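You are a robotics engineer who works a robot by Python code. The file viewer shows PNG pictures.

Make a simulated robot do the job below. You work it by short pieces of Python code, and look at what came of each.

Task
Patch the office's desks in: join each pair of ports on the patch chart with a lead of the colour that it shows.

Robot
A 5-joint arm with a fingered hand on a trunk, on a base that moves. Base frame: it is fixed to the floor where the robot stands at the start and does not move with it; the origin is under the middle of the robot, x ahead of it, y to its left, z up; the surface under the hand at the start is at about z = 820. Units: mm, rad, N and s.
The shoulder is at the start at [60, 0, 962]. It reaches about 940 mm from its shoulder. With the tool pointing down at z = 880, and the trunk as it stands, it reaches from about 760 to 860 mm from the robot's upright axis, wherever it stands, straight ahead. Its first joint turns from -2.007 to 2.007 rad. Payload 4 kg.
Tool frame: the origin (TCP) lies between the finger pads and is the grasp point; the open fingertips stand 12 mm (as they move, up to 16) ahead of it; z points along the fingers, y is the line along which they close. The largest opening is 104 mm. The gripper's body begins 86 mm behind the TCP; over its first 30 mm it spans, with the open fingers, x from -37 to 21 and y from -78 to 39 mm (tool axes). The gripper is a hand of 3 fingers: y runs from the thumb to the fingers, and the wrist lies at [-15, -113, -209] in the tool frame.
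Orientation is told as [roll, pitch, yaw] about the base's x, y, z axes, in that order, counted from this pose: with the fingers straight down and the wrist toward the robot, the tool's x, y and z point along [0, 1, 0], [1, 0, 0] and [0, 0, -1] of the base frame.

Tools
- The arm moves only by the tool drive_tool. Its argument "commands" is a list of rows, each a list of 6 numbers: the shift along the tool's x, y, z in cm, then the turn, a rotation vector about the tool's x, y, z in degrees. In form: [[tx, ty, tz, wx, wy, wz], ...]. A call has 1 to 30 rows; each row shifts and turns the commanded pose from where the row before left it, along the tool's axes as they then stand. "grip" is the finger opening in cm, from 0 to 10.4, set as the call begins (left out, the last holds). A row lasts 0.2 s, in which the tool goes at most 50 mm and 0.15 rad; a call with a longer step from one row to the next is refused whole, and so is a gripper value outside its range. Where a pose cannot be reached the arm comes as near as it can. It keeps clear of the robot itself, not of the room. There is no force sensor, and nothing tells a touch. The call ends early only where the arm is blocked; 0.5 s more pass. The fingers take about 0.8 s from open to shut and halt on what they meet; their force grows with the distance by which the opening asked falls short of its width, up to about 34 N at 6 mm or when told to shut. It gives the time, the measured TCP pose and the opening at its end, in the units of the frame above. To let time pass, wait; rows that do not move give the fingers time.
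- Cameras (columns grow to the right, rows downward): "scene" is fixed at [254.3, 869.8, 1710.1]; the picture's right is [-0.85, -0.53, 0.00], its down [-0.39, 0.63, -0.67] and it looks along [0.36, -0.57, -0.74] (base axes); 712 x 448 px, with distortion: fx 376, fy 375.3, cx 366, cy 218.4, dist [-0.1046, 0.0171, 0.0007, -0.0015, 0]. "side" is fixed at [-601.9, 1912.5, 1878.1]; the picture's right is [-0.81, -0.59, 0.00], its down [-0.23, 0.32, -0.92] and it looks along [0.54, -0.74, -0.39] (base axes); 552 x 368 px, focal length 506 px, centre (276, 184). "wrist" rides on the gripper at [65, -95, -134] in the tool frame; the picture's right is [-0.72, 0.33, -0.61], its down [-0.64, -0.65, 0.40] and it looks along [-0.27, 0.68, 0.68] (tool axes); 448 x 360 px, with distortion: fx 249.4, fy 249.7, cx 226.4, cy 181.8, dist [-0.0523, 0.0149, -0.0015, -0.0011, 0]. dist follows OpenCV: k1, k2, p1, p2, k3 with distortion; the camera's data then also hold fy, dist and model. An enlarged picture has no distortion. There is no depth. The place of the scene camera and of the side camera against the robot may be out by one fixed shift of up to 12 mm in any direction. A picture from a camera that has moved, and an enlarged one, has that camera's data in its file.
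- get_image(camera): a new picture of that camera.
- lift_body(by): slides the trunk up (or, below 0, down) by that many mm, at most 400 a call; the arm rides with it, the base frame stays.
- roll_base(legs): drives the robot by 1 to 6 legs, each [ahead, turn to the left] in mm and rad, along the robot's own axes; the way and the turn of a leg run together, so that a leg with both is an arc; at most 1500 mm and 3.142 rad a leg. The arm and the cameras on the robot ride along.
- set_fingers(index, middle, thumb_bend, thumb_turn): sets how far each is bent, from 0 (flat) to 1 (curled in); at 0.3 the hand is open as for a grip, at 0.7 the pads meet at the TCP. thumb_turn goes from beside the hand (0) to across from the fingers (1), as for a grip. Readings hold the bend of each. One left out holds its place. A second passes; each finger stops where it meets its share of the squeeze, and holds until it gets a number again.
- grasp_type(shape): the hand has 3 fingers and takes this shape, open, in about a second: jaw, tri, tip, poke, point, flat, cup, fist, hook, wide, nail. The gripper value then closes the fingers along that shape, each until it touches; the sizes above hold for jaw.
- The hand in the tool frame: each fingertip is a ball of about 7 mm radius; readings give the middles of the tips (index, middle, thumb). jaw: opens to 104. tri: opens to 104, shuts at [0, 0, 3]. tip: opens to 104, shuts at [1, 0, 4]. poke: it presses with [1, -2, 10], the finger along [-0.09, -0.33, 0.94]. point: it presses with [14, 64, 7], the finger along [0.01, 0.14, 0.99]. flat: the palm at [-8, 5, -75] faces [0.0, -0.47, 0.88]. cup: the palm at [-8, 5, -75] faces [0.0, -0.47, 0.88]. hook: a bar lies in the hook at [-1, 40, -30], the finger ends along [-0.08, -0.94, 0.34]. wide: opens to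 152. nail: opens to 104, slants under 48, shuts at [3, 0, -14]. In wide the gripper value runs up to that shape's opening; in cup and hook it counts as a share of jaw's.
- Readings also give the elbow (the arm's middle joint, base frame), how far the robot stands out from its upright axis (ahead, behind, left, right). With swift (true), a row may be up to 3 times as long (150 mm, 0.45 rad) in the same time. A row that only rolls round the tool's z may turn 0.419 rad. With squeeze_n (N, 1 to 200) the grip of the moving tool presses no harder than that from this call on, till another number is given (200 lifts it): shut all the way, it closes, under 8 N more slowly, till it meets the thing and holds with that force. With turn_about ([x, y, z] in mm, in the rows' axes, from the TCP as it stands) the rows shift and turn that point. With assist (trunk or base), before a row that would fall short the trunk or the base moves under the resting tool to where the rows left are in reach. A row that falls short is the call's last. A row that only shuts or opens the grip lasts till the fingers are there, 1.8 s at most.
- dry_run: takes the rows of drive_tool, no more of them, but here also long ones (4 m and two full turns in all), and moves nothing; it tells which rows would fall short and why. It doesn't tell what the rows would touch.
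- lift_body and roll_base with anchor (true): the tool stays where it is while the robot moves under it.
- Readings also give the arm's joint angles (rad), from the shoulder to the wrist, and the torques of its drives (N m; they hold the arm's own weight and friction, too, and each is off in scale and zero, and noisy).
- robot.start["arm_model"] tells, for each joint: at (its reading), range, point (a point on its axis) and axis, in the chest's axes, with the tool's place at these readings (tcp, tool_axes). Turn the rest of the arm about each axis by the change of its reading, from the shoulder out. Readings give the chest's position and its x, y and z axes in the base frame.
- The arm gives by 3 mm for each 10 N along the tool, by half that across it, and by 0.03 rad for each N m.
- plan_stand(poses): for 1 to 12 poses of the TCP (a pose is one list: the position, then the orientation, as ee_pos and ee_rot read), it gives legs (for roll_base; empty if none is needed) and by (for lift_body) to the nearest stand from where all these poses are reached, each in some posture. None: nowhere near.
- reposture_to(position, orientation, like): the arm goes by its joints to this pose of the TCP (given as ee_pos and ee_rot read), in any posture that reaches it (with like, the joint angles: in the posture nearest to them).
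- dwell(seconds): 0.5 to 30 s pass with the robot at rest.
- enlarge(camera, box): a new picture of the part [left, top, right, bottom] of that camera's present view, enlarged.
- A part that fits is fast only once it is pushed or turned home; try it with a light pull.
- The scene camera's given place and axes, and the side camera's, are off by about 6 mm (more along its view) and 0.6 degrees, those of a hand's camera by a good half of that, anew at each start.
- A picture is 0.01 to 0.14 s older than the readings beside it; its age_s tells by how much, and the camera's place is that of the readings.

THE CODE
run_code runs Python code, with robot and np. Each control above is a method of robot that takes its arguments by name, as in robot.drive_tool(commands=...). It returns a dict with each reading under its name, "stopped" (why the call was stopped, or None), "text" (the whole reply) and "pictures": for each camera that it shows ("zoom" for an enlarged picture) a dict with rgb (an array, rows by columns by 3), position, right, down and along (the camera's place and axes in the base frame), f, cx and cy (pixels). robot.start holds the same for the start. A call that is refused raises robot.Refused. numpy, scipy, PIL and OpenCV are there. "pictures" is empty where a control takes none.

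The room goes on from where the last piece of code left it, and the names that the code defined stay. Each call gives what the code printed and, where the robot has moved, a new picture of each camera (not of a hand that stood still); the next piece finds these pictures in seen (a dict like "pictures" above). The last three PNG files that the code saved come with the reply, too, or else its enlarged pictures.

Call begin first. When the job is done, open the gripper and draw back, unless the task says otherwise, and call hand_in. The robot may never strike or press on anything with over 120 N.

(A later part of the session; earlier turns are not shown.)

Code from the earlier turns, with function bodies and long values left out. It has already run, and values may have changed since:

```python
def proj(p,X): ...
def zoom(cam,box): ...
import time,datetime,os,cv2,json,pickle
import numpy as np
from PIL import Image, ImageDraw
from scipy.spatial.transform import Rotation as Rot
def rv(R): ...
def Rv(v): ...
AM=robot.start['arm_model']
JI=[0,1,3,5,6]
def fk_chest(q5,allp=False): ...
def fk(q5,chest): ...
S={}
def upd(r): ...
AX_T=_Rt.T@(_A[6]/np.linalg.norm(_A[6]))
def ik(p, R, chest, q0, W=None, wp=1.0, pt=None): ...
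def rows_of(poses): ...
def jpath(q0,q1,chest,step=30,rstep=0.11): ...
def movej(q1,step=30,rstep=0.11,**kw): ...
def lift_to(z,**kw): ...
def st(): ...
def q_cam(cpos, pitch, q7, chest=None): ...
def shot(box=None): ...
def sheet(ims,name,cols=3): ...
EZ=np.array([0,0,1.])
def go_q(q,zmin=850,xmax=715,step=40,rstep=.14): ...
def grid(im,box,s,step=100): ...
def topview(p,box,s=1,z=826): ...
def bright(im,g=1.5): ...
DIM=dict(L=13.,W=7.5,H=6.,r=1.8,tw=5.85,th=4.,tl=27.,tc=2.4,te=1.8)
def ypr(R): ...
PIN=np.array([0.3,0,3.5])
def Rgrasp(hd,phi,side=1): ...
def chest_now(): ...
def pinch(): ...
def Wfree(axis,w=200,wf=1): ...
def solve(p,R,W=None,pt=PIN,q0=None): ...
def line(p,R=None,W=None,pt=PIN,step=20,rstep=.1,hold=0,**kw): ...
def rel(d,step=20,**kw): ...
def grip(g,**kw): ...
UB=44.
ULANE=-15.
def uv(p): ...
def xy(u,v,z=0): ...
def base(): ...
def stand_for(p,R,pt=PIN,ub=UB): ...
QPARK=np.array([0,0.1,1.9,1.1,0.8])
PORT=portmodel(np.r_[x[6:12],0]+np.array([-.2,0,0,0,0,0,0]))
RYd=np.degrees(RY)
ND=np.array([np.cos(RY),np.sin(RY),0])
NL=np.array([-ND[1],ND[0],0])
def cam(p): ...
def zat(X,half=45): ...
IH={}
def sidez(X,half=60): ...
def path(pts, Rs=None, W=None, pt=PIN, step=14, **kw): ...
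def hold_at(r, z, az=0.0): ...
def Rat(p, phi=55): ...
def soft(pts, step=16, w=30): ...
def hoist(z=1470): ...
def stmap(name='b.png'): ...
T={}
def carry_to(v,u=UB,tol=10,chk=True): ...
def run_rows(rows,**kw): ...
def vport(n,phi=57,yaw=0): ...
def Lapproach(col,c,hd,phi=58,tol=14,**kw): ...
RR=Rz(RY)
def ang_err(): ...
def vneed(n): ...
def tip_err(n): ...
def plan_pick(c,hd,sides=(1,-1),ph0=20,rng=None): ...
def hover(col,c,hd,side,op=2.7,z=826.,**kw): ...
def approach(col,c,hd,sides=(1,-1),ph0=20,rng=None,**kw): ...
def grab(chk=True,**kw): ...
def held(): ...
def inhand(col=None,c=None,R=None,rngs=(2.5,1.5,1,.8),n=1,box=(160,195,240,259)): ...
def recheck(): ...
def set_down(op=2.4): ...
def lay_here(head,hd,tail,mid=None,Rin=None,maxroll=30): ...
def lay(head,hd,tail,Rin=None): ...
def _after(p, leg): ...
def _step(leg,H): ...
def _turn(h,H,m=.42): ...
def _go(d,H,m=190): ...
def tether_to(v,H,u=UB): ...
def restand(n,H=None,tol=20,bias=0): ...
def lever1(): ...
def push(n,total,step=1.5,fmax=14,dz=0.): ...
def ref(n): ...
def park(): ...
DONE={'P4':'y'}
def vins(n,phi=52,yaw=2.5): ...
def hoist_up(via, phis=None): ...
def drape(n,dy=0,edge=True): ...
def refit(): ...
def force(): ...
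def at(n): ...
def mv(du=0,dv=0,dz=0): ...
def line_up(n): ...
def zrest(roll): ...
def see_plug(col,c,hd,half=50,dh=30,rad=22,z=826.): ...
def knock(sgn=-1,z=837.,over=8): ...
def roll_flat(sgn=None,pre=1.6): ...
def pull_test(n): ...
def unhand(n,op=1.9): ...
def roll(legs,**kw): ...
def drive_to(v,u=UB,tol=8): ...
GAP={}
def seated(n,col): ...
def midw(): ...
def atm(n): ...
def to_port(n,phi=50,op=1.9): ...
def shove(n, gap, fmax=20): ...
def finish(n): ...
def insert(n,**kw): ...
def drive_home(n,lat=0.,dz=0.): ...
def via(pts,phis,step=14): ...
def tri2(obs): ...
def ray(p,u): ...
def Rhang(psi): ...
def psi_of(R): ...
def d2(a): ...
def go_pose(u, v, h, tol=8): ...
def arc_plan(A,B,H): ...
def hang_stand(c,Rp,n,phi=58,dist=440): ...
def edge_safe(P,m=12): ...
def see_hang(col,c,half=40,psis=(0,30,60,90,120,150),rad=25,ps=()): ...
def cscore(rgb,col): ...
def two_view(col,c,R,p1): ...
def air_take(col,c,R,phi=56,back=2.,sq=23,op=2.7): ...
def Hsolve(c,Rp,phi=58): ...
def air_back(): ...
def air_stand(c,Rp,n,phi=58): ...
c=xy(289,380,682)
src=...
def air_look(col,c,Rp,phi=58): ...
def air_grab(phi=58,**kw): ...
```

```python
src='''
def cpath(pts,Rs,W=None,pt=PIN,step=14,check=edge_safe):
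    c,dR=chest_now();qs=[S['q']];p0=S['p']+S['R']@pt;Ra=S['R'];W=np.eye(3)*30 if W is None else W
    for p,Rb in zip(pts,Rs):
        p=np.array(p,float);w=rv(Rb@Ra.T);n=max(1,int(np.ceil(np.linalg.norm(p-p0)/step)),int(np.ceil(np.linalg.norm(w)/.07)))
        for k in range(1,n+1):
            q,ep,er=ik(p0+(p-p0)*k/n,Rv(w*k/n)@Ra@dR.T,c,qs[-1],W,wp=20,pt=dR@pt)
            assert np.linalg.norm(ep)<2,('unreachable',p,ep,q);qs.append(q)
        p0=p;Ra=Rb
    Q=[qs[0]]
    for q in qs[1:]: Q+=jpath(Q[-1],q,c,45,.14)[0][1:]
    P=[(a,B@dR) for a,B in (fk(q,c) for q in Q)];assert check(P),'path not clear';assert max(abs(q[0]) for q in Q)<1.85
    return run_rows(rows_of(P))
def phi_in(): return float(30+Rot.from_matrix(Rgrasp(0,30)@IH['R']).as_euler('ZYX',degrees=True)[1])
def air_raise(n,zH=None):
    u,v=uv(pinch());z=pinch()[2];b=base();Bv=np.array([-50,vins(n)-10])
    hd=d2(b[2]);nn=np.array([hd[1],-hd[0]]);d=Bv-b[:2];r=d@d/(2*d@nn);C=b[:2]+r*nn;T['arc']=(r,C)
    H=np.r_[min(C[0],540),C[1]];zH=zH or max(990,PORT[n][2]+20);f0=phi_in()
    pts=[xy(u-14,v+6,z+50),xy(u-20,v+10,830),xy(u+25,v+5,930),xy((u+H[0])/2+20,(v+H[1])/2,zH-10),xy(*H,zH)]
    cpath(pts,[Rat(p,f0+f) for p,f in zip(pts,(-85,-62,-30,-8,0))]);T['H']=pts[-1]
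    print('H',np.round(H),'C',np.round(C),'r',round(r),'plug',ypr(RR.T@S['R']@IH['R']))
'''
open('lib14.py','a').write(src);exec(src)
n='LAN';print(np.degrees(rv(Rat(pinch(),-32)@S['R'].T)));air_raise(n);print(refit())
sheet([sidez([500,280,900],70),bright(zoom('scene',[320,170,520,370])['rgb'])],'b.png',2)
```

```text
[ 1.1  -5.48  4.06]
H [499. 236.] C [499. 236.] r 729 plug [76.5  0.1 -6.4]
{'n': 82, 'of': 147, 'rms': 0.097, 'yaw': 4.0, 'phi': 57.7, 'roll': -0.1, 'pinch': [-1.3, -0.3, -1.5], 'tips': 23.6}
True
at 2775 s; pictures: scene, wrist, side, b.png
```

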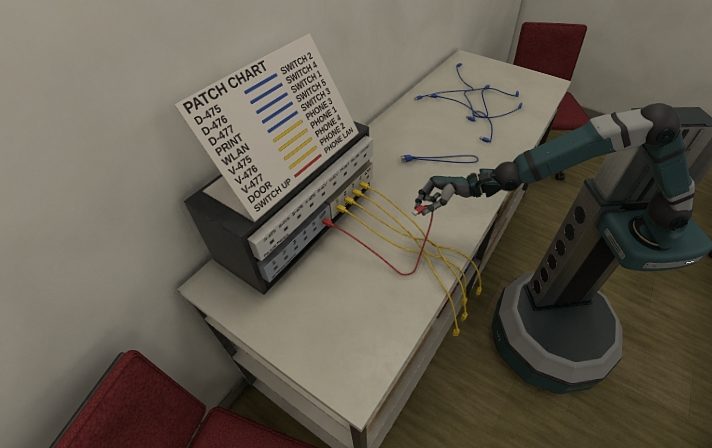

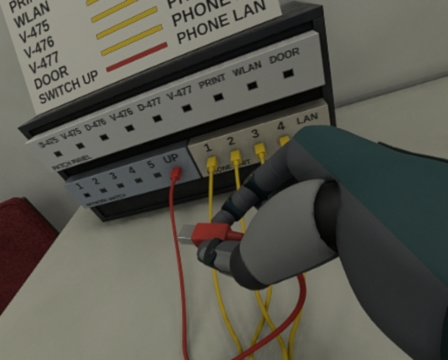

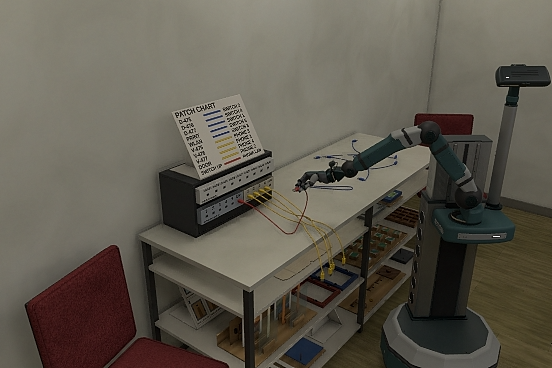

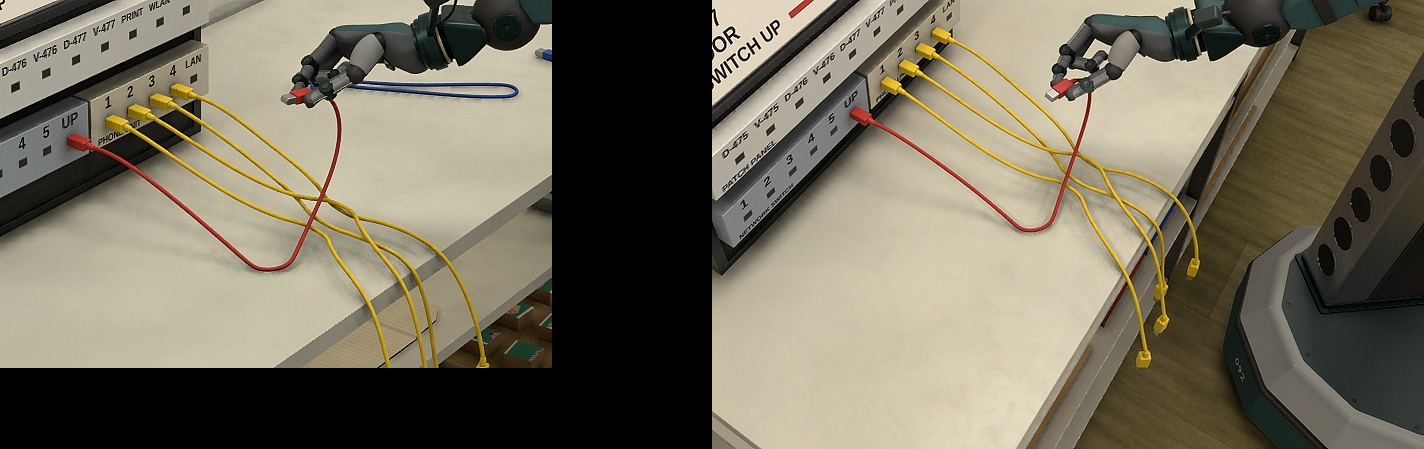

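```python
src='''
def air_arc(n,creep=3):
    r,C=T['arc'];H=T['H'];dz=1080-S['chest'][2]
    if dz>20: soft([H-EZ*dz*.4]);lift_to(1080);soft([H])
    v=vport(n,phi_in()-creep,2.);b=base();a0=np.arctan2(*(b[:2]-C)[::-1])%(2*np.pi)
    a1=np.pi-np.arcsin(min(.95,(v-C[1])/r));a1=max(a1,np.arccos(np.clip((ULANE-10-C[0])/r,-1,1)));dl=a1-a0
    m=int(np.ceil(abs(dl)/.8));roll([[-r*dl/m,dl/m]]*m);assert held();print('arc end',np.round(base(),2),'want',round(v))
    H=xy(min(uv(H)[0],520),(uv(H)[1]+uv(PORT[n])[1]+60)/2,H[2]);T['H']=H
    if abs(v-base()[1])>25: tether_to(v,H)
    else: _turn(0,H);tether_to(base()[1],H)
    print(np.round(base(),2),refit(),np.round(vneed(n)))
def to_front(n):
    P=PORT[n];p=P-ND*105+EZ*(35 if P[2]<950 else 10);path([p],[Rat(p,phi_in())],Wfree(EZ,60,10),step=14)
'''
open('lib14.py','a').write(src);exec(src)
air_arc(n);to_front(n);print(refit(),np.round(vneed(n)))
sheet([sidez([560,200,900],70),bright(zoom('scene',[320,150,520,350])['rgb'])],'b.png',2)
```

```text
arc end [-48.34 691.99   0.86] want 693
{'n': 85, 'of': 148, 'rms': 0.074, 'yaw': 2.8, 'phi': 56.1, 'roll': 0.2, 'pinch': [-2.6, -0.1, -1.1], 'tips': 24.2}
[ 45.05 691.85   0.  ] True [672. 599. -44.]
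{'n': 87, 'of': 149, 'rms': 0.09, 'yaw': 2.5, 'phi': 56.1, 'roll': 0.4, 'pinch': [-2.1, 0.4, -1.3], 'tips': 22.4}
True [669. 597. -44.]
at 2800 s; pictures: scene, wrist, side, b.png
```

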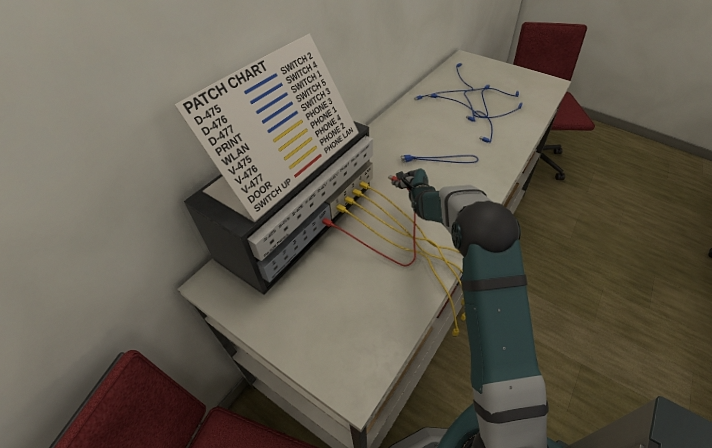

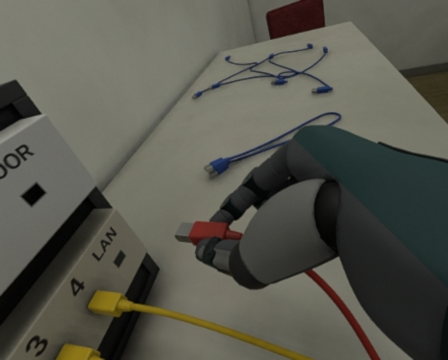

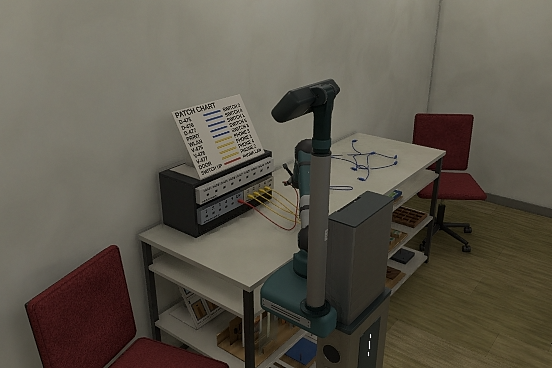

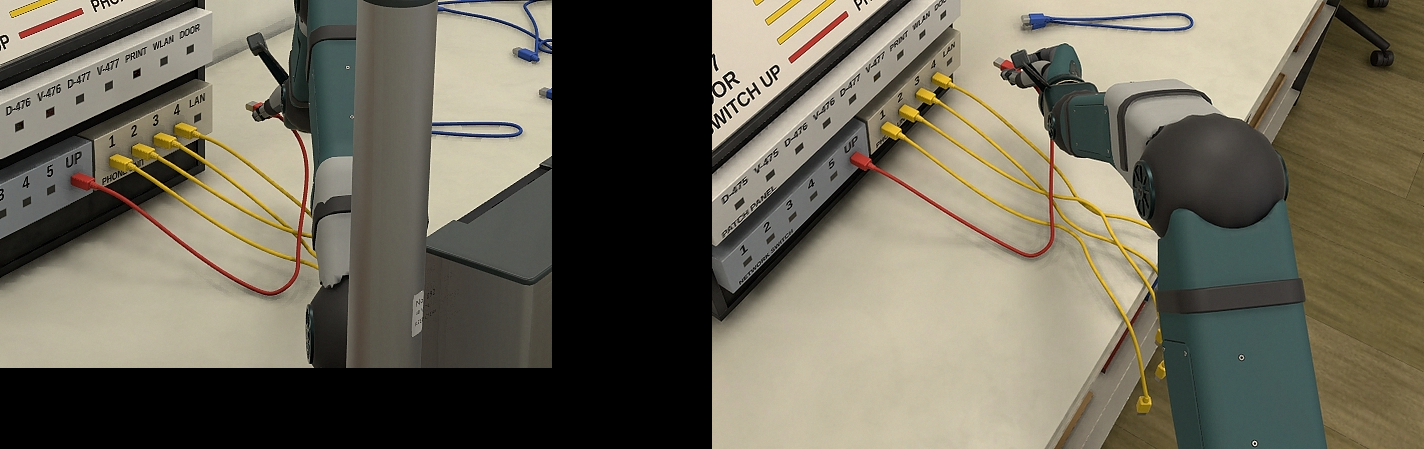

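```python
src='''
def finish(n,force_shove=False):
    unhand(n);DONE[n]=IH['col'].lower();im=seated(n,DONE[n]);sheet([T['im_c'],T['im_d'],im],'b.png')
    if (1.1<GAP[n] or force_shove) and GAP[n]<10: shove(n,max(GAP[n],0)+1)
    if GAP[n]>1.4: DONE.pop(n);print('NOT SEATED');return False
    park();return True
def insert(n,**kw):
    line_up(n);a=ang_err();assert abs(a[0])<6 and abs(a[2])<6 and abs(a[1])<22,a
    ok=drive_home(n,**kw);po=IH['R'].T@(PIN-IH['c'])
    if ok: ok=pull_test(n)
    if held() and at(n)[0]>-(DIM['L']-po[0])-6: return finish(n,not ok)
    print('NOT IN');return False
'''
open('lib14.py','a').write(src);exec(src)
print(insert(n))
```

```text
LAN tip [-45.26   3.32   0.34] ang [-0.2  8.  -0.1] off [-0.1 -0.7  0.1] ['LAN'] [86, 0.085, 2.5, 56.3, 0.5, [-2.0, 0.3, -1.4]]
LAN tip [-14.11  -2.15  -2.14] ang [-0.   5.5 -0.4] off [0.5 0.5 1.4] ['LAN'] [84, 0.089, 2.1, 57.0, 0.4, [-1.9, 0.2, -1.6]]
LAN tip [-13.82  -0.67   0.27] ang [-0.4  5.7 -0.2] off [0.4 0.9 0.8] ['LAN'] [86, 0.086, 2.1, 56.8, 0.4, [-1.9, 0.2, -1.6]]
LAN tip [-4.77 -1.25 -1.12] ang [ 0.3  4.8 -0.1] off [0.4 0.9 0.8] [] None
-29.8/1.3/-0.6:1 -28.2/0.4/-1.9:0 -28.2/0.3/-2.0:0 -26.0/0.5/-1.8:2 -25.7/-0.4/-0.6:3 -24.6/-1.6/-1.3:4 -23.2/-0.4/-1.3:4 -21.1/0.5/-3.5:5 -20.7/0.5/-3.5:7 -21.4/0.9/-2.4:8 -21.1/0.9/-2.5:9 -20.4/1.2/-1.9:9 -19.8/0.1/-2.5:11 -15.3/-0.3/-2.4:11 -15.8/1.2/-2.0:11 -15.5/1.1/-1.9:13 -13.8/-0.4/-2.2:16 -13.6/-0.5/-2.3:16 | full -14.6
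pull -3.7 N moved -0.2
LAN gap -1.6 [ 0.8 -0.5] [-1.8 -1.   0.1] {'n': 114, 'of': 155, 'rms': 0.418} []
True
at 2828 s; pictures: scene, wrist, side, b.png
```

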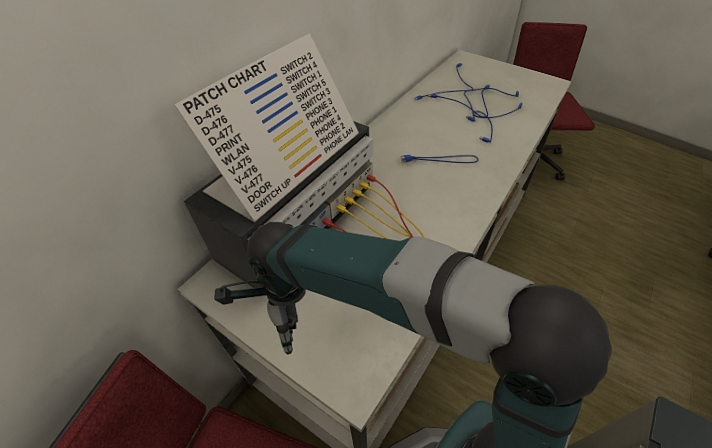

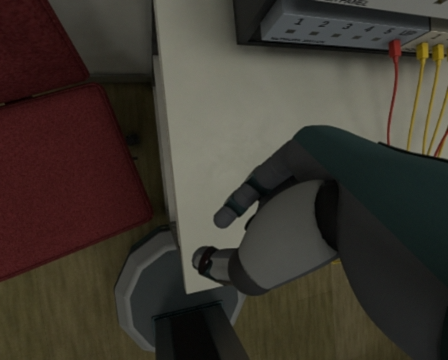

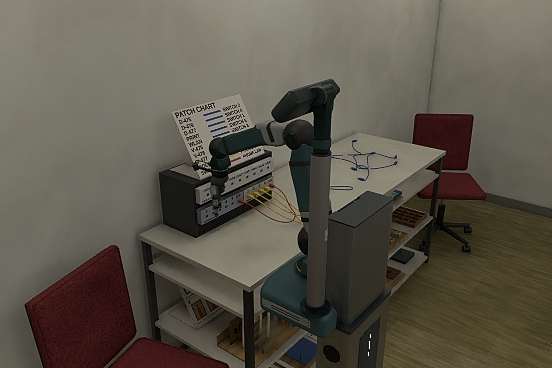

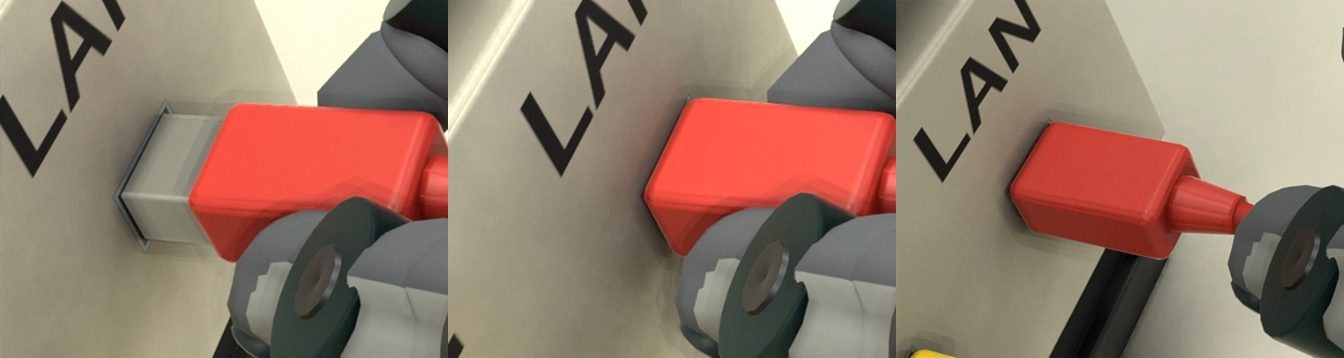

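```python
drive_to(-650,tol=30)
stmap('b.png')
q,ok=q_cam(np.array([520,-650,1330.]),2.75,0.0);print(q,ok);go_q(q,zmin=900)
ps=[cam(shot(b)) for b in ([0,0,224,180],[224,0,448,180],[0,180,224,360],[224,180,448,360])];p=cam(shot())
box=(400,950,-1100,-300);s=1.5
Image.fromarray(grid(bright(topview(p,box,s)),box,s,100)).save('a.png')
Image.fromarray(sidez([650,-700,830],45)).save('c.png')
```

```text
[0.13 0.12 1.57 1.06 0.  ] True
at 2852 s; pictures: scene, wrist, side, b.png, a.png, c.png
```

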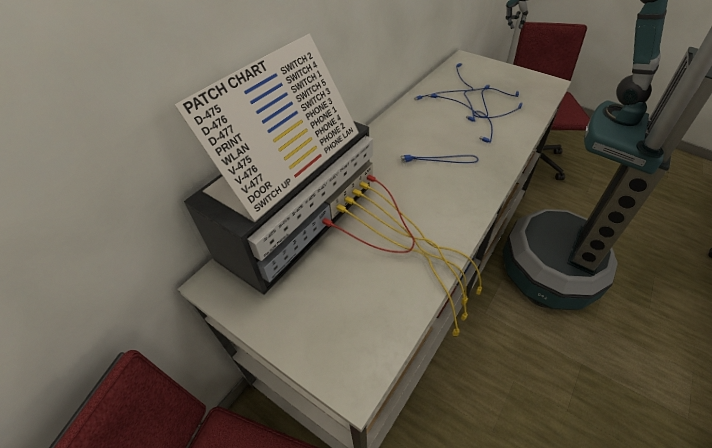

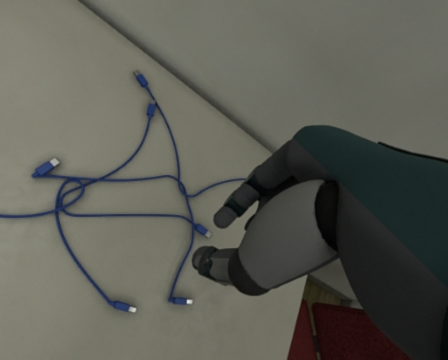

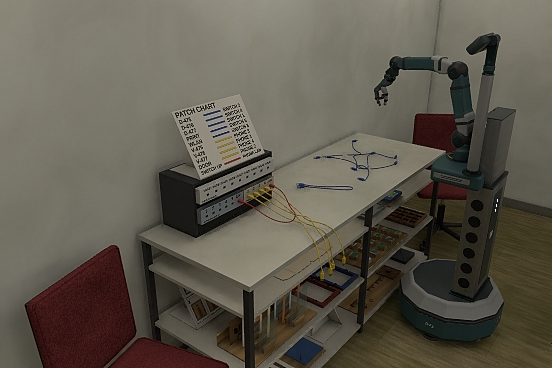

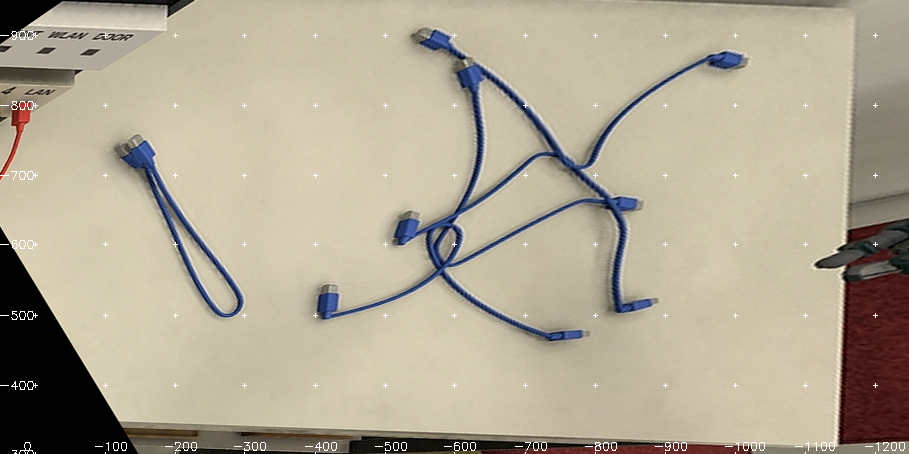

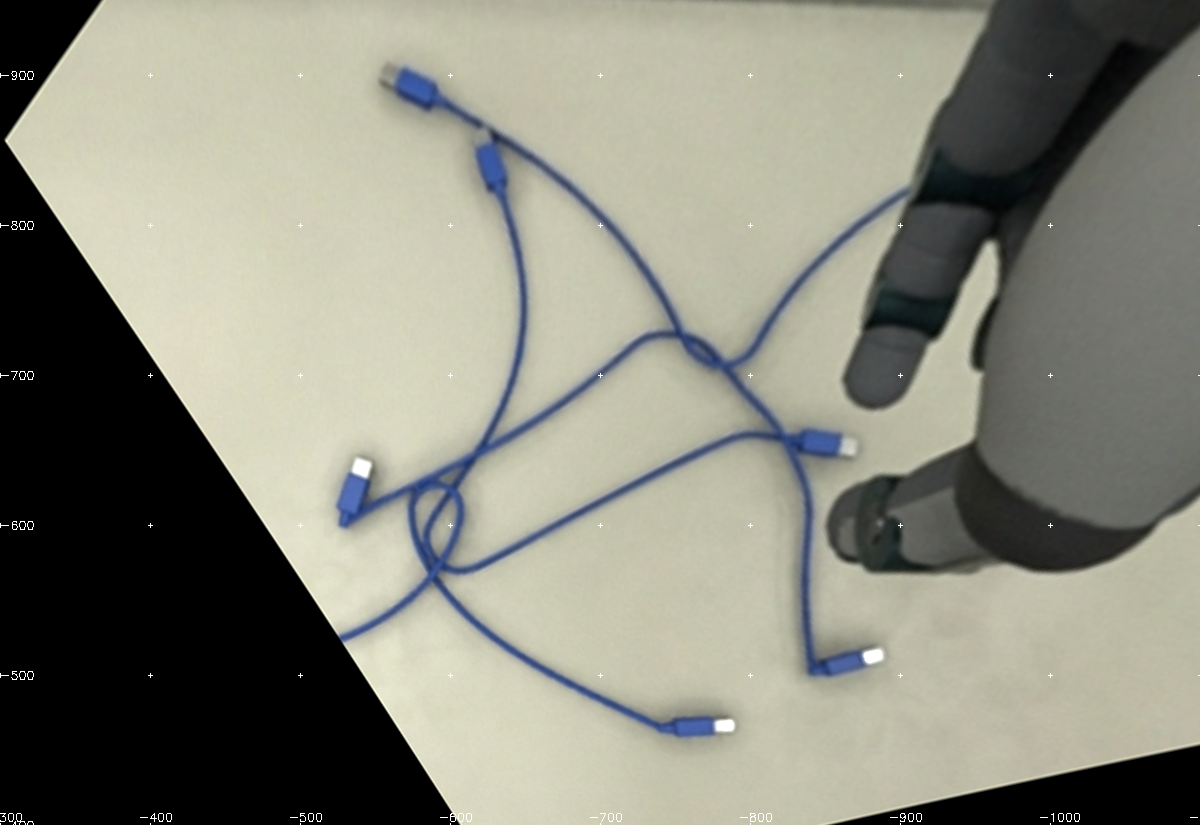

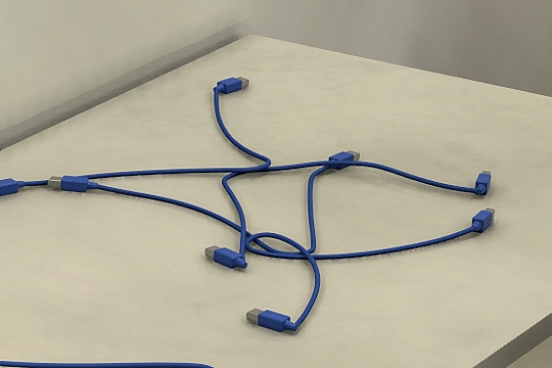

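```python
ims=[bright(zat(np.array(X,float),h)['rgb']) for X,h in (([600,-595,830],45),([715,-765,826],30),([655,-825,826],28),([860,-610,826],35))]
sheet(ims,'a.png',2);go_q(QPARK,zmin=900)
```

```text
at 2854 s; pictures: scene, wrist, side, a.png
```

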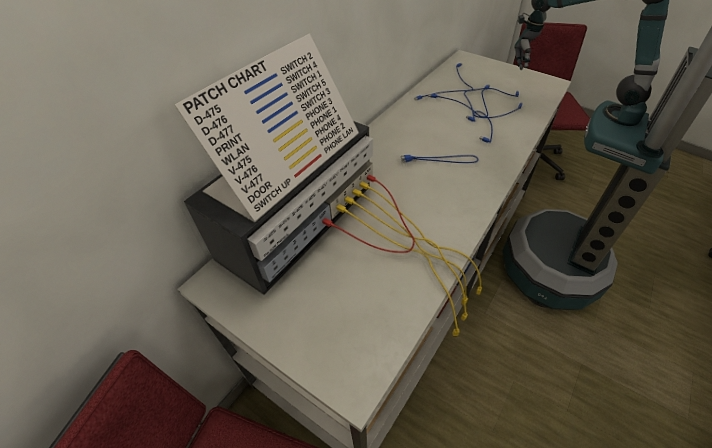

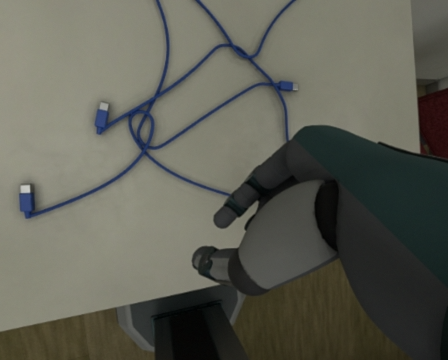

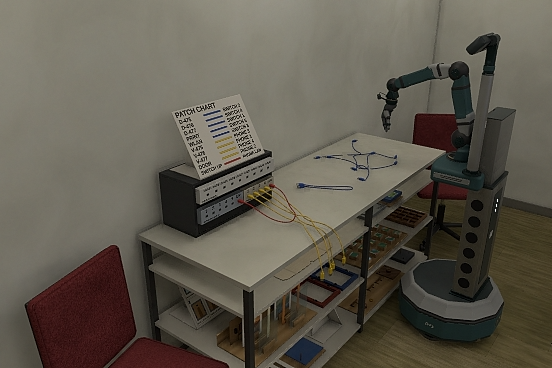

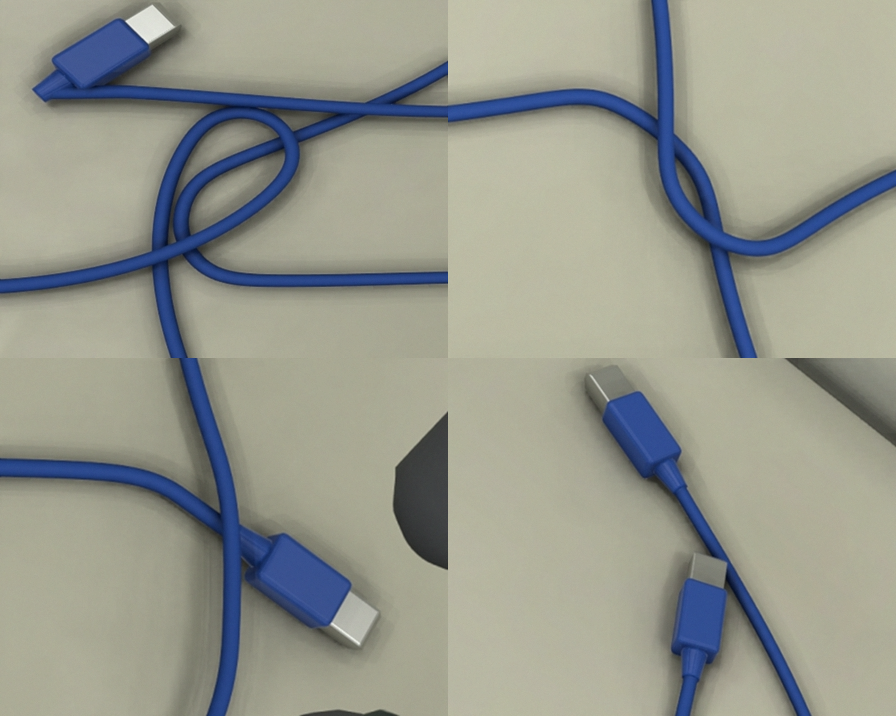

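```python
Lapproach('b',(515,-418),0,phi=58,dh=25,rad=20);print(base())
```

```text
Traceback (most recent call last):
  File "code149", line 1, in <module>
    Lapproach('b',(515,-418),0,phi=58,dh=25,rad=20);print(base())
    ~~~~~~~~~^^^^^^^^^^^^^^^^^^^^^^^^^^^^^^^^^^^^^^
  File "code79", line 18, in Lapproach
    c,R,inf,im,ph=hover(col,c,hd,1,**kw);hd=hd_of(R);sheet([im],'a.png');T.update(col=col,c=c,R=R,inf=inf,im=im,side=1,ph=ph)
                  ~~~~~^^^^^^^^^^^^^^^^^
  File "code3", line 23, in onz
    if v.ndim==1: return o+v*(z-o[2])/v[2]
       ^^^^^^
AttributeError: 'tuple' object has no attribute 'ndim'
at 2876 s; pictures: scene, wrist, side, 2181_zoom.png
```

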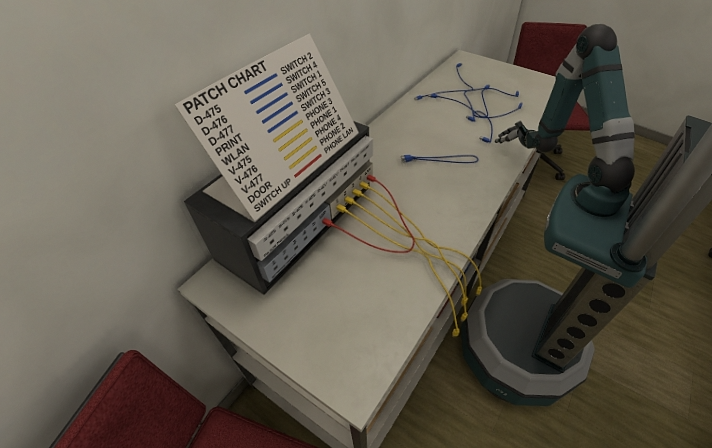

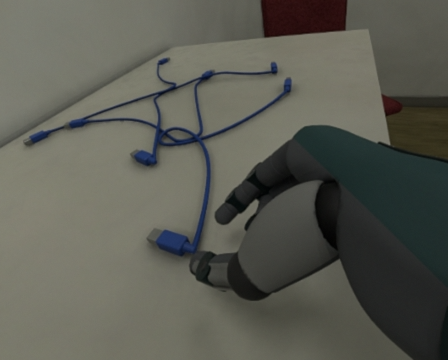

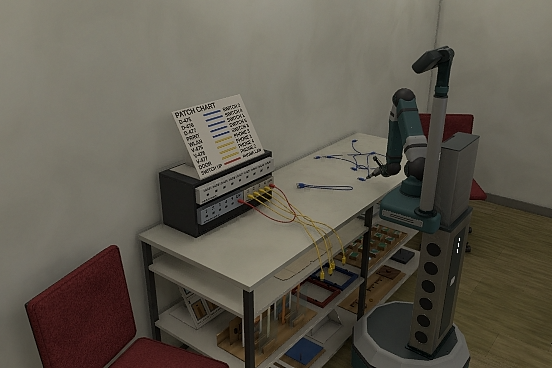

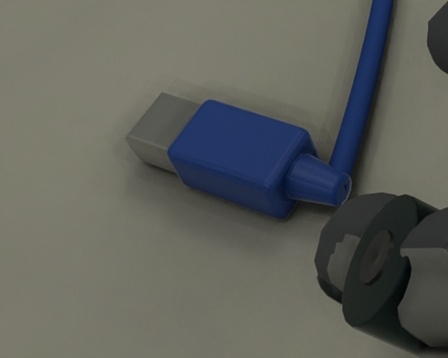

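```python
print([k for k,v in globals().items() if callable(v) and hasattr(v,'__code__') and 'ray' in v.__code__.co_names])
src='''
def onz(p,u,z):
    u=np.array(u,float)
    if u.ndim>1: return np.array([onz(p,a,z) for a in u])
    o,v=ray(p,u);return o+v*(z-o[2])/v[2]
'''
open('lib14.py','a').write(src);exec(src)
Lapproach('b',(515,-418),0,phi=58,dh=25,rad=20);print(base())
```

```text
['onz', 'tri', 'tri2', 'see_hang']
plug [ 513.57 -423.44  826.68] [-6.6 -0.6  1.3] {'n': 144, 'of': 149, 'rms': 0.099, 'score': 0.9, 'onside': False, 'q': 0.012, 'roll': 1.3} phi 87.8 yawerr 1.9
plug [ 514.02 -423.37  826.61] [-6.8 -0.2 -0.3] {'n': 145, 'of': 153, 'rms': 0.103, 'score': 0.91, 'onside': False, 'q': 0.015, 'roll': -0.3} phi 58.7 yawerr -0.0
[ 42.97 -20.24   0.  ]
at 2897 s; pictures: scene, wrist, side, a.png
```

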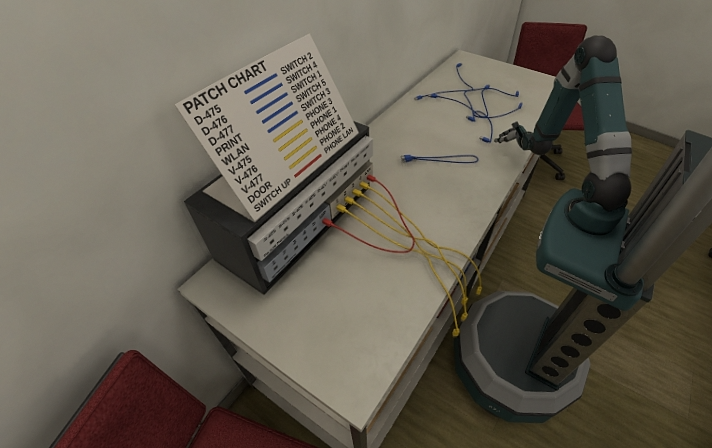

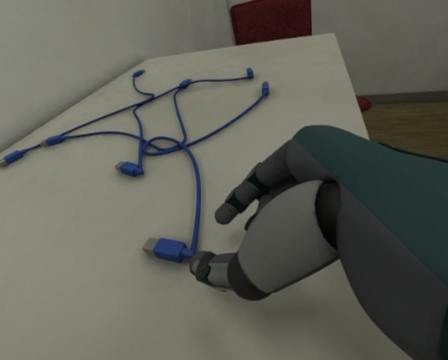

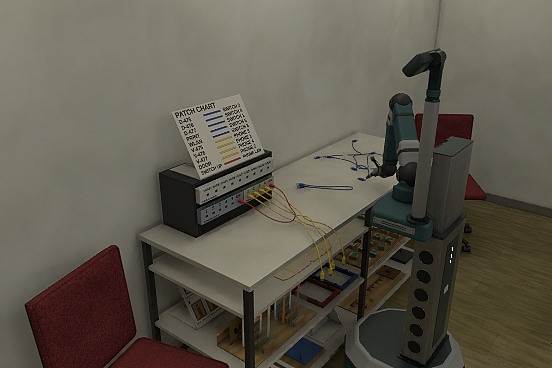

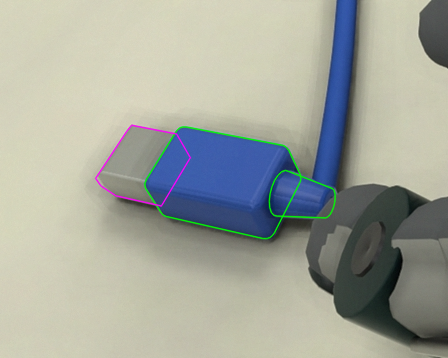

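```python
grab(op=2.7,back=2.5,sq=23)
pts=[[515,-440,900],[540,-500,1050]];via(pts,[66,95]);i1=sidez([580,-600,880],55)
via([[530,-560,1250]],[116]);i2=sidez([580,-600,950],65);hoist(1480);print(refit())
sheet([i1,i2,sidez([540,-560,1120],110)],'b.png',2)
```

```text
touch [828.7, 0.3] phi 58.2 tips 25.4
{'n': 77, 'of': 149, 'rms': 0.074, 'yaw': 4.1, 'phi': 58.8, 'roll': 2.3, 'pinch': [-1.8, -0.2, 2.1], 'tips': 25.4}
{'n': 80, 'of': 151, 'rms': 0.093, 'yaw': 3.8, 'phi': 58.2, 'roll': 3.5, 'pinch': [-1.7, -0.2, 2.1], 'tips': 24.1}
True
at 2918 s; pictures: scene, wrist, side, a.png, b.png
```

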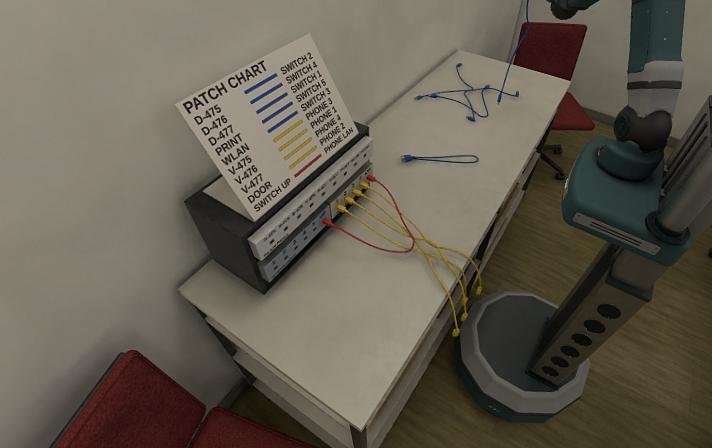

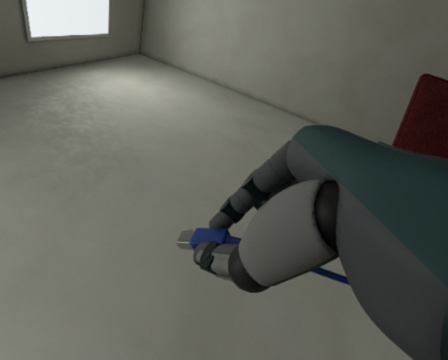

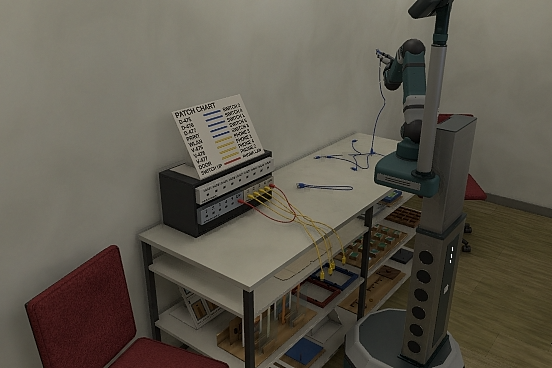

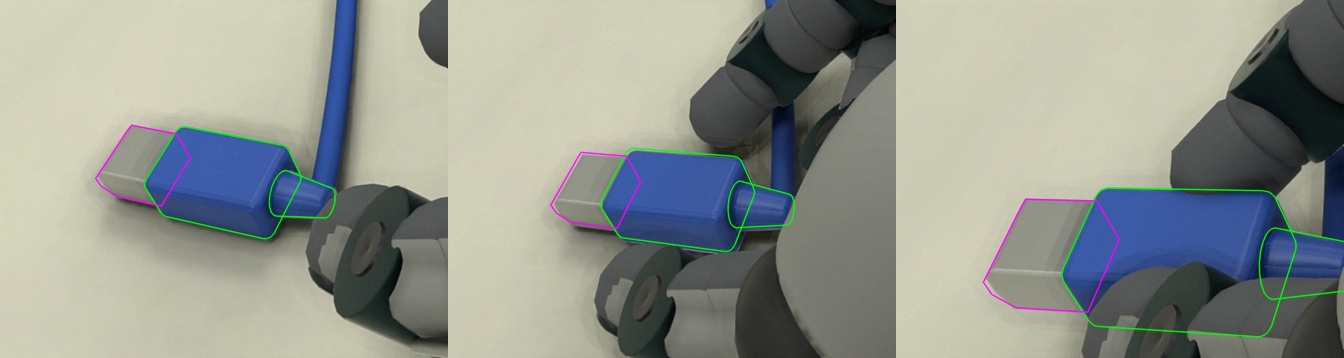

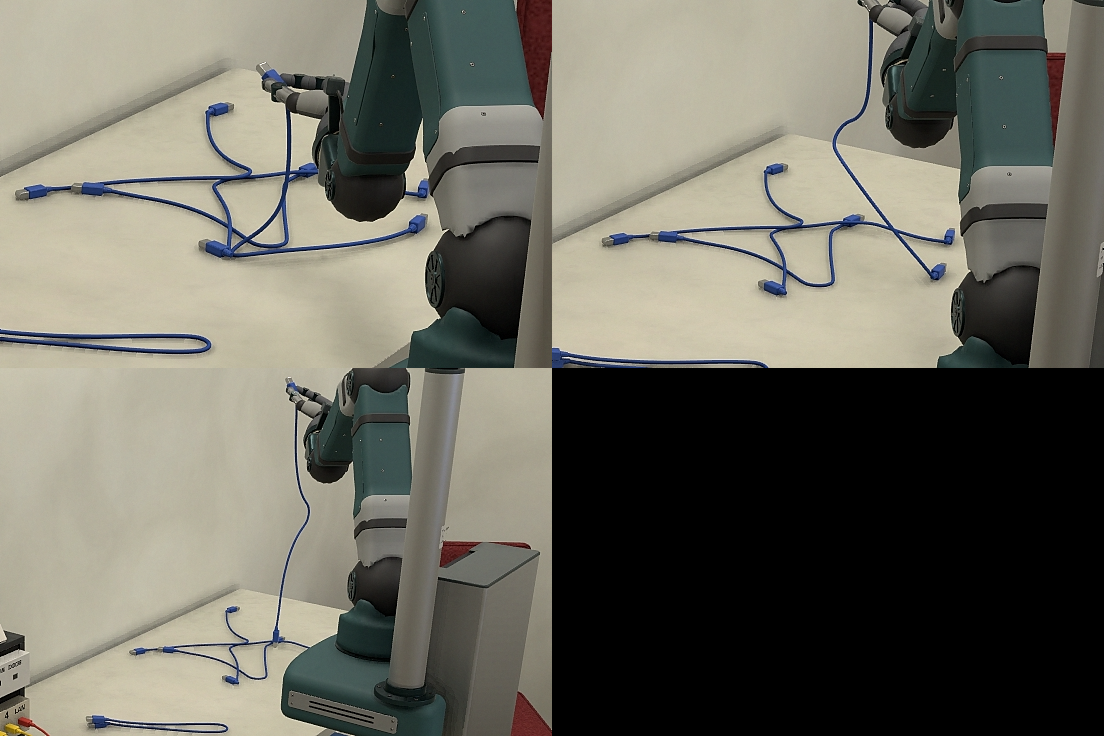

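```python
def first_plug(n,dy=30):
    hold_at(585,1480);print(carry_to(vins(n)));print(refit());assert held()
    drape(n,dy=dy);print(refit(),np.round(vneed(n)),base());print(insert(n))
first_plug('S5',30)
```

```text
[ 40.72 990.13  -0.  ]
{'n': 80, 'of': 149, 'rms': 0.092, 'yaw': 2.0, 'phi': 57.8, 'roll': 1.7, 'pinch': [-2.3, 0.0, 2.4], 'tips': 25.2}
True
{'n': 80, 'of': 152, 'rms': 0.114, 'yaw': 2.9, 'phi': 55.1, 'roll': 4.9, 'pinch': [-2.3, -0.2, 2.9], 'tips': 24.0}
True [979. 624. -46.] [ 40.82 990.13  -0.  ]
S5 tip [-44.54   1.38   1.39] ang [-3.2  7.4  0.4] off [-0.5 -1.7 -0.8] ['S5'] [80, 0.083, 3.5, 56.3, 1.8, [-2.0, 0.1, 2.3]]
S5 tip [-14.44  -0.31  -0.78] ang [ 0.2  4.7 -0.1] off [-0.2  0.1 -0.7] ['S5'] [77, 0.09, 3.5, 55.8, 2.4, [-2.3, -0.1, 2.2]]
S5 tip [-13.57   0.09   0.73] ang [-0.6  4.4  0.1] off [-0.   0.2 -0.2] ['S5'] [73, 0.085, 3.6, 55.7, 2.0, [-2.3, -0.1, 2.1]]
S5 tip [-2.63 -0.12  1.44] ang [ 0.3  3.2 -0.3] off [-0.   0.2 -0.2] [] None
-29.2/-2.4/0.8:0 -28.6/-3.7/2.1:1 -28.2/-4.1/2.4:3 -24.9/-2.5/2.6:1 -24.8/-2.2/2.5:1 -25.5/-2.4/3.1:2 -25.1/-2.8/1.7:4 -24.6/-2.8/1.9:5 -23.1/-2.4/1.8:3 -21.0/-2.7/2.4:5 -20.5/-2.7/2.5:7 -20.8/-3.5/3.3:8 -18.8/-2.3/3.0:10 -17.1/-0.7/2.4:11 -16.5/-2.3/2.6:9 -15.1/-1.5/2.5:12 -14.9/-1.4/2.6:13 -14.1/-2.0/3.1:15 | full -14.9
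pull -3.3 N moved 0.2
S5 gap 0.1 [0.  0.1] [-0.2 -1.   0.3] {'n': 114, 'of': 158, 'rms': 0.244} []
True
at 3021 s; pictures: scene, wrist, side, b.png
```

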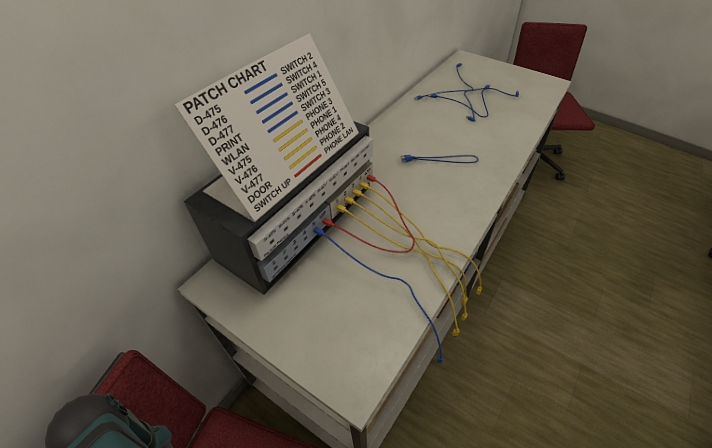

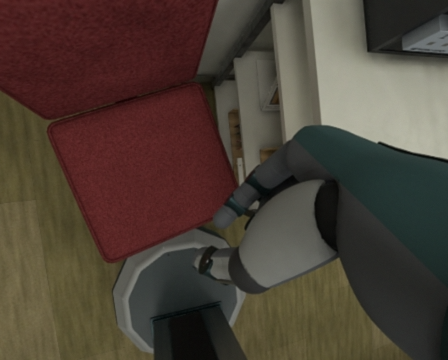

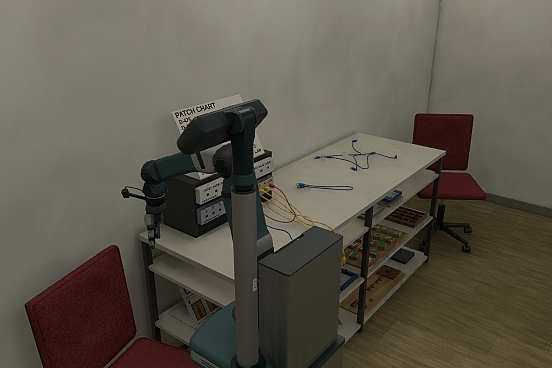

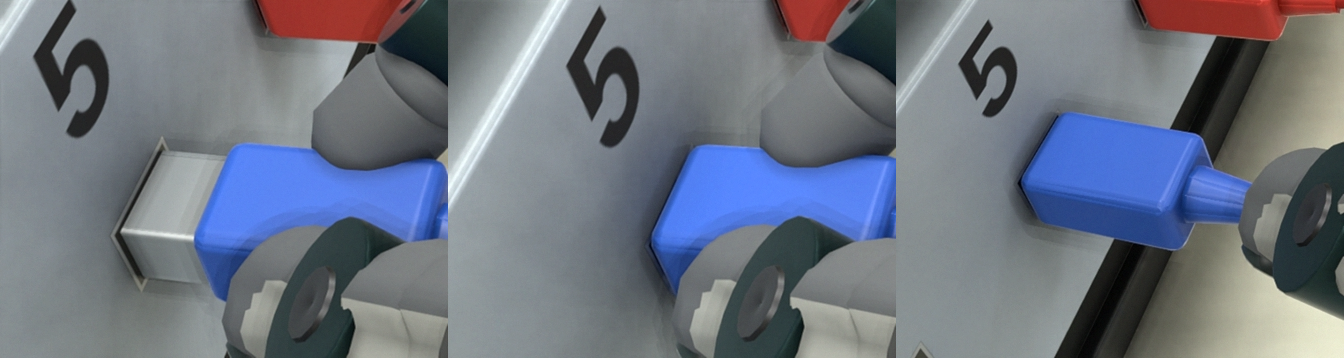

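```python
roll([[-330,0]]);q,ok=q_cam(np.array([60,1000,900.]),2.5,0.8);print(q,ok);go_q(q,zmin=600)
pp=cam(shot())
def floormap(pp,z,box=(100,900,650,1550),s=.8):
    U,V=np.meshgrid(np.arange(box[1],box[0],-1/s),np.arange(box[3],box[2],-1/s),indexing='ij');P=U[...,None]*ND+V[...,None]*NL+z*EZ
    Uv=proj(pp,P.reshape(-1,3)).reshape(*U.shape,2).astype(np.float32);zc=((P-pp['position'])@pp['along']);Uv[(zc<.6*np.linalg.norm(P-pp['position'],axis=-1))]=-9
    return grid(cv2.remap(bright(pp['rgb']),Uv[...,0],Uv[...,1],cv2.INTER_CUBIC),box,s,100)
sheet([floormap(pp,40),floormap(pp,470)],'a.png',2);go_q(QPARK,zmin=600)
```

```text
[ 0.23  0.94  2.56 -1.    0.8 ] False
at 3031 s; pictures: scene, wrist, side, a.png
```

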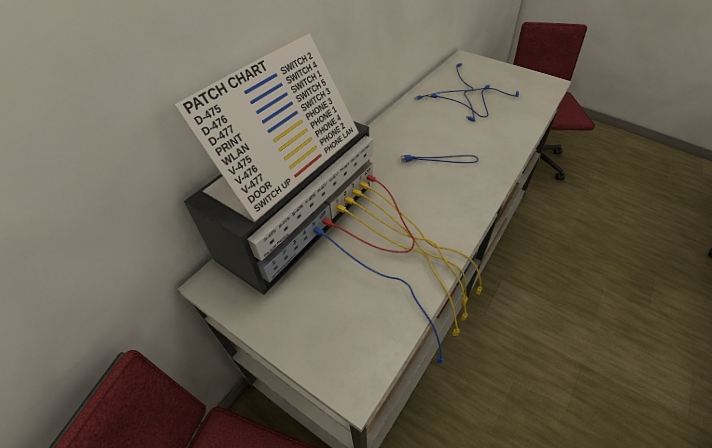

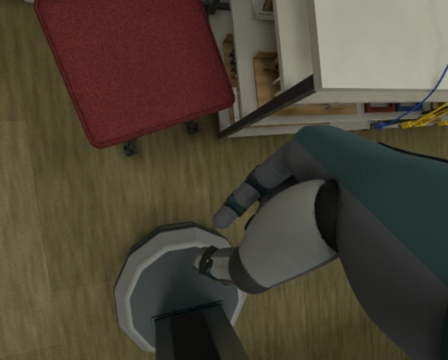

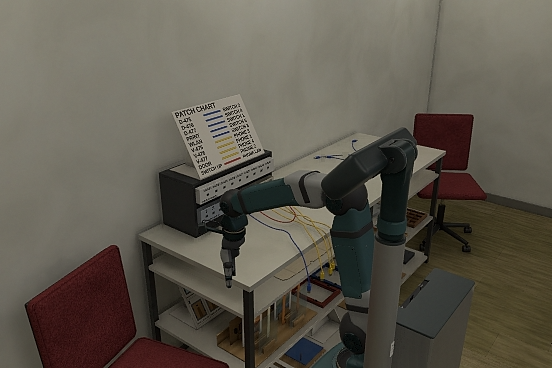

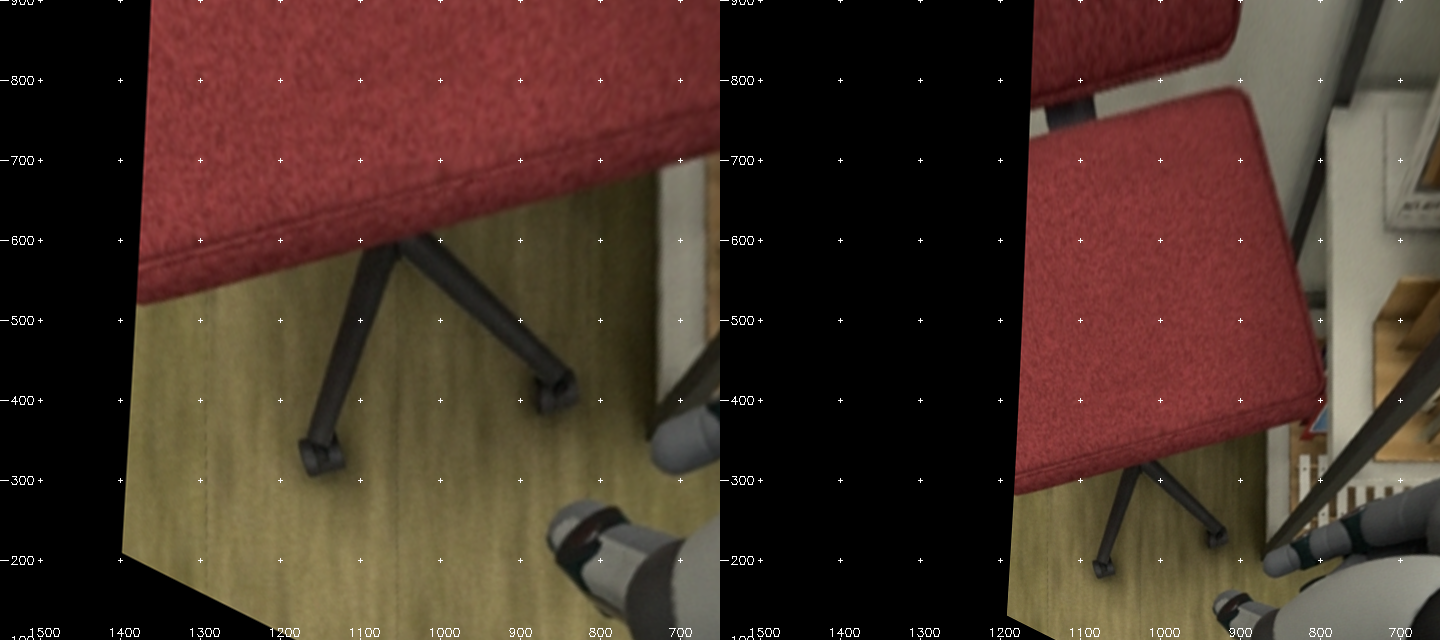

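```python
st();lift_to(1080);print(base())
for q3 in (.52,.4,.3,.2): 
    _,_,pts=fk_chest(np.array([0,1.57-q3/2,q3,0,0]),True);print(q3,np.round(pts[1]),np.round(pts[3]))
print(np.array(AM['range'])[JI])
WHEEL=np.array([330.,1148.])
def ub_for(v,m=12):
    d=abs(v-WHEEL[1]);R_=286+26+m
    return min(UB,WHEEL[0]-np.sqrt(max(R_**2-d*d,0))) if d<R_ else UB
for n in ('S4','S3','S2','S1','D475','V475','D476'):
    o=[]
    for phi in (46,52,58):
        u=UB
        for k in range(5): v,d,az=stand_for(PORT[n]-ND*13,Rgrasp(RYd-2.5,phi),ub=u);u=ub_for(v)
        o.append((phi,round(u),round(v),round(d)))
    print(n,o)
```

```text
p [ 211.5 1020.1 1063.8] e [0.036, 0.615, -0.823] q [-0.002, 0.103, 1.908, 1.089, 0.805] chest [-255.2, 1002.5, 1083.2, -0.042] open 19.0 t 3031.0
[-295.99  990.51   -0.  ]
0.52 [60.  0.  0.] [750.  -0.  -3.]
0.4 [60.  0.  0.] [755.  -0.  -2.]
0.3 [60.  0.  0.] [757.  -0.  -2.]
0.2 [60.  0.  0.] [758.  -0.  -1.]
[[-1.95  1.95]
 [-0.31  2.71]
 [ 0.03  2.57]
 [-2.01  2.01]
 [-3.    3.  ]]
S4 [(46, 6, 1135, 763), (52, 19, 1058, 689), (58, 44, 988, 613)]
S3 [(46, 7, 1174, 762), (52, 8, 1109, 704), (58, 21, 1050, 645)]
S2 [(46, 12, 1209, 755), (52, 6, 1152, 707), (58, 9, 1102, 661)]
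S1 [(46, 19, 1240, 743), (52, 9, 1189, 704), (58, 6, 1145, 666)]
D475 [(46, 16, 1230, 748), (52, 7, 1177, 706), (58, 6, 1131, 665)]
V475 [(46, 9, 1189, 760), (52, 7, 1128, 706), (58, 15, 1073, 654)]
D476 [(46, 6, 1142, 764), (52, 16, 1067, 693), (58, 44, 995, 613)]
at 3032 s; pictures: scene, wrist, side
```

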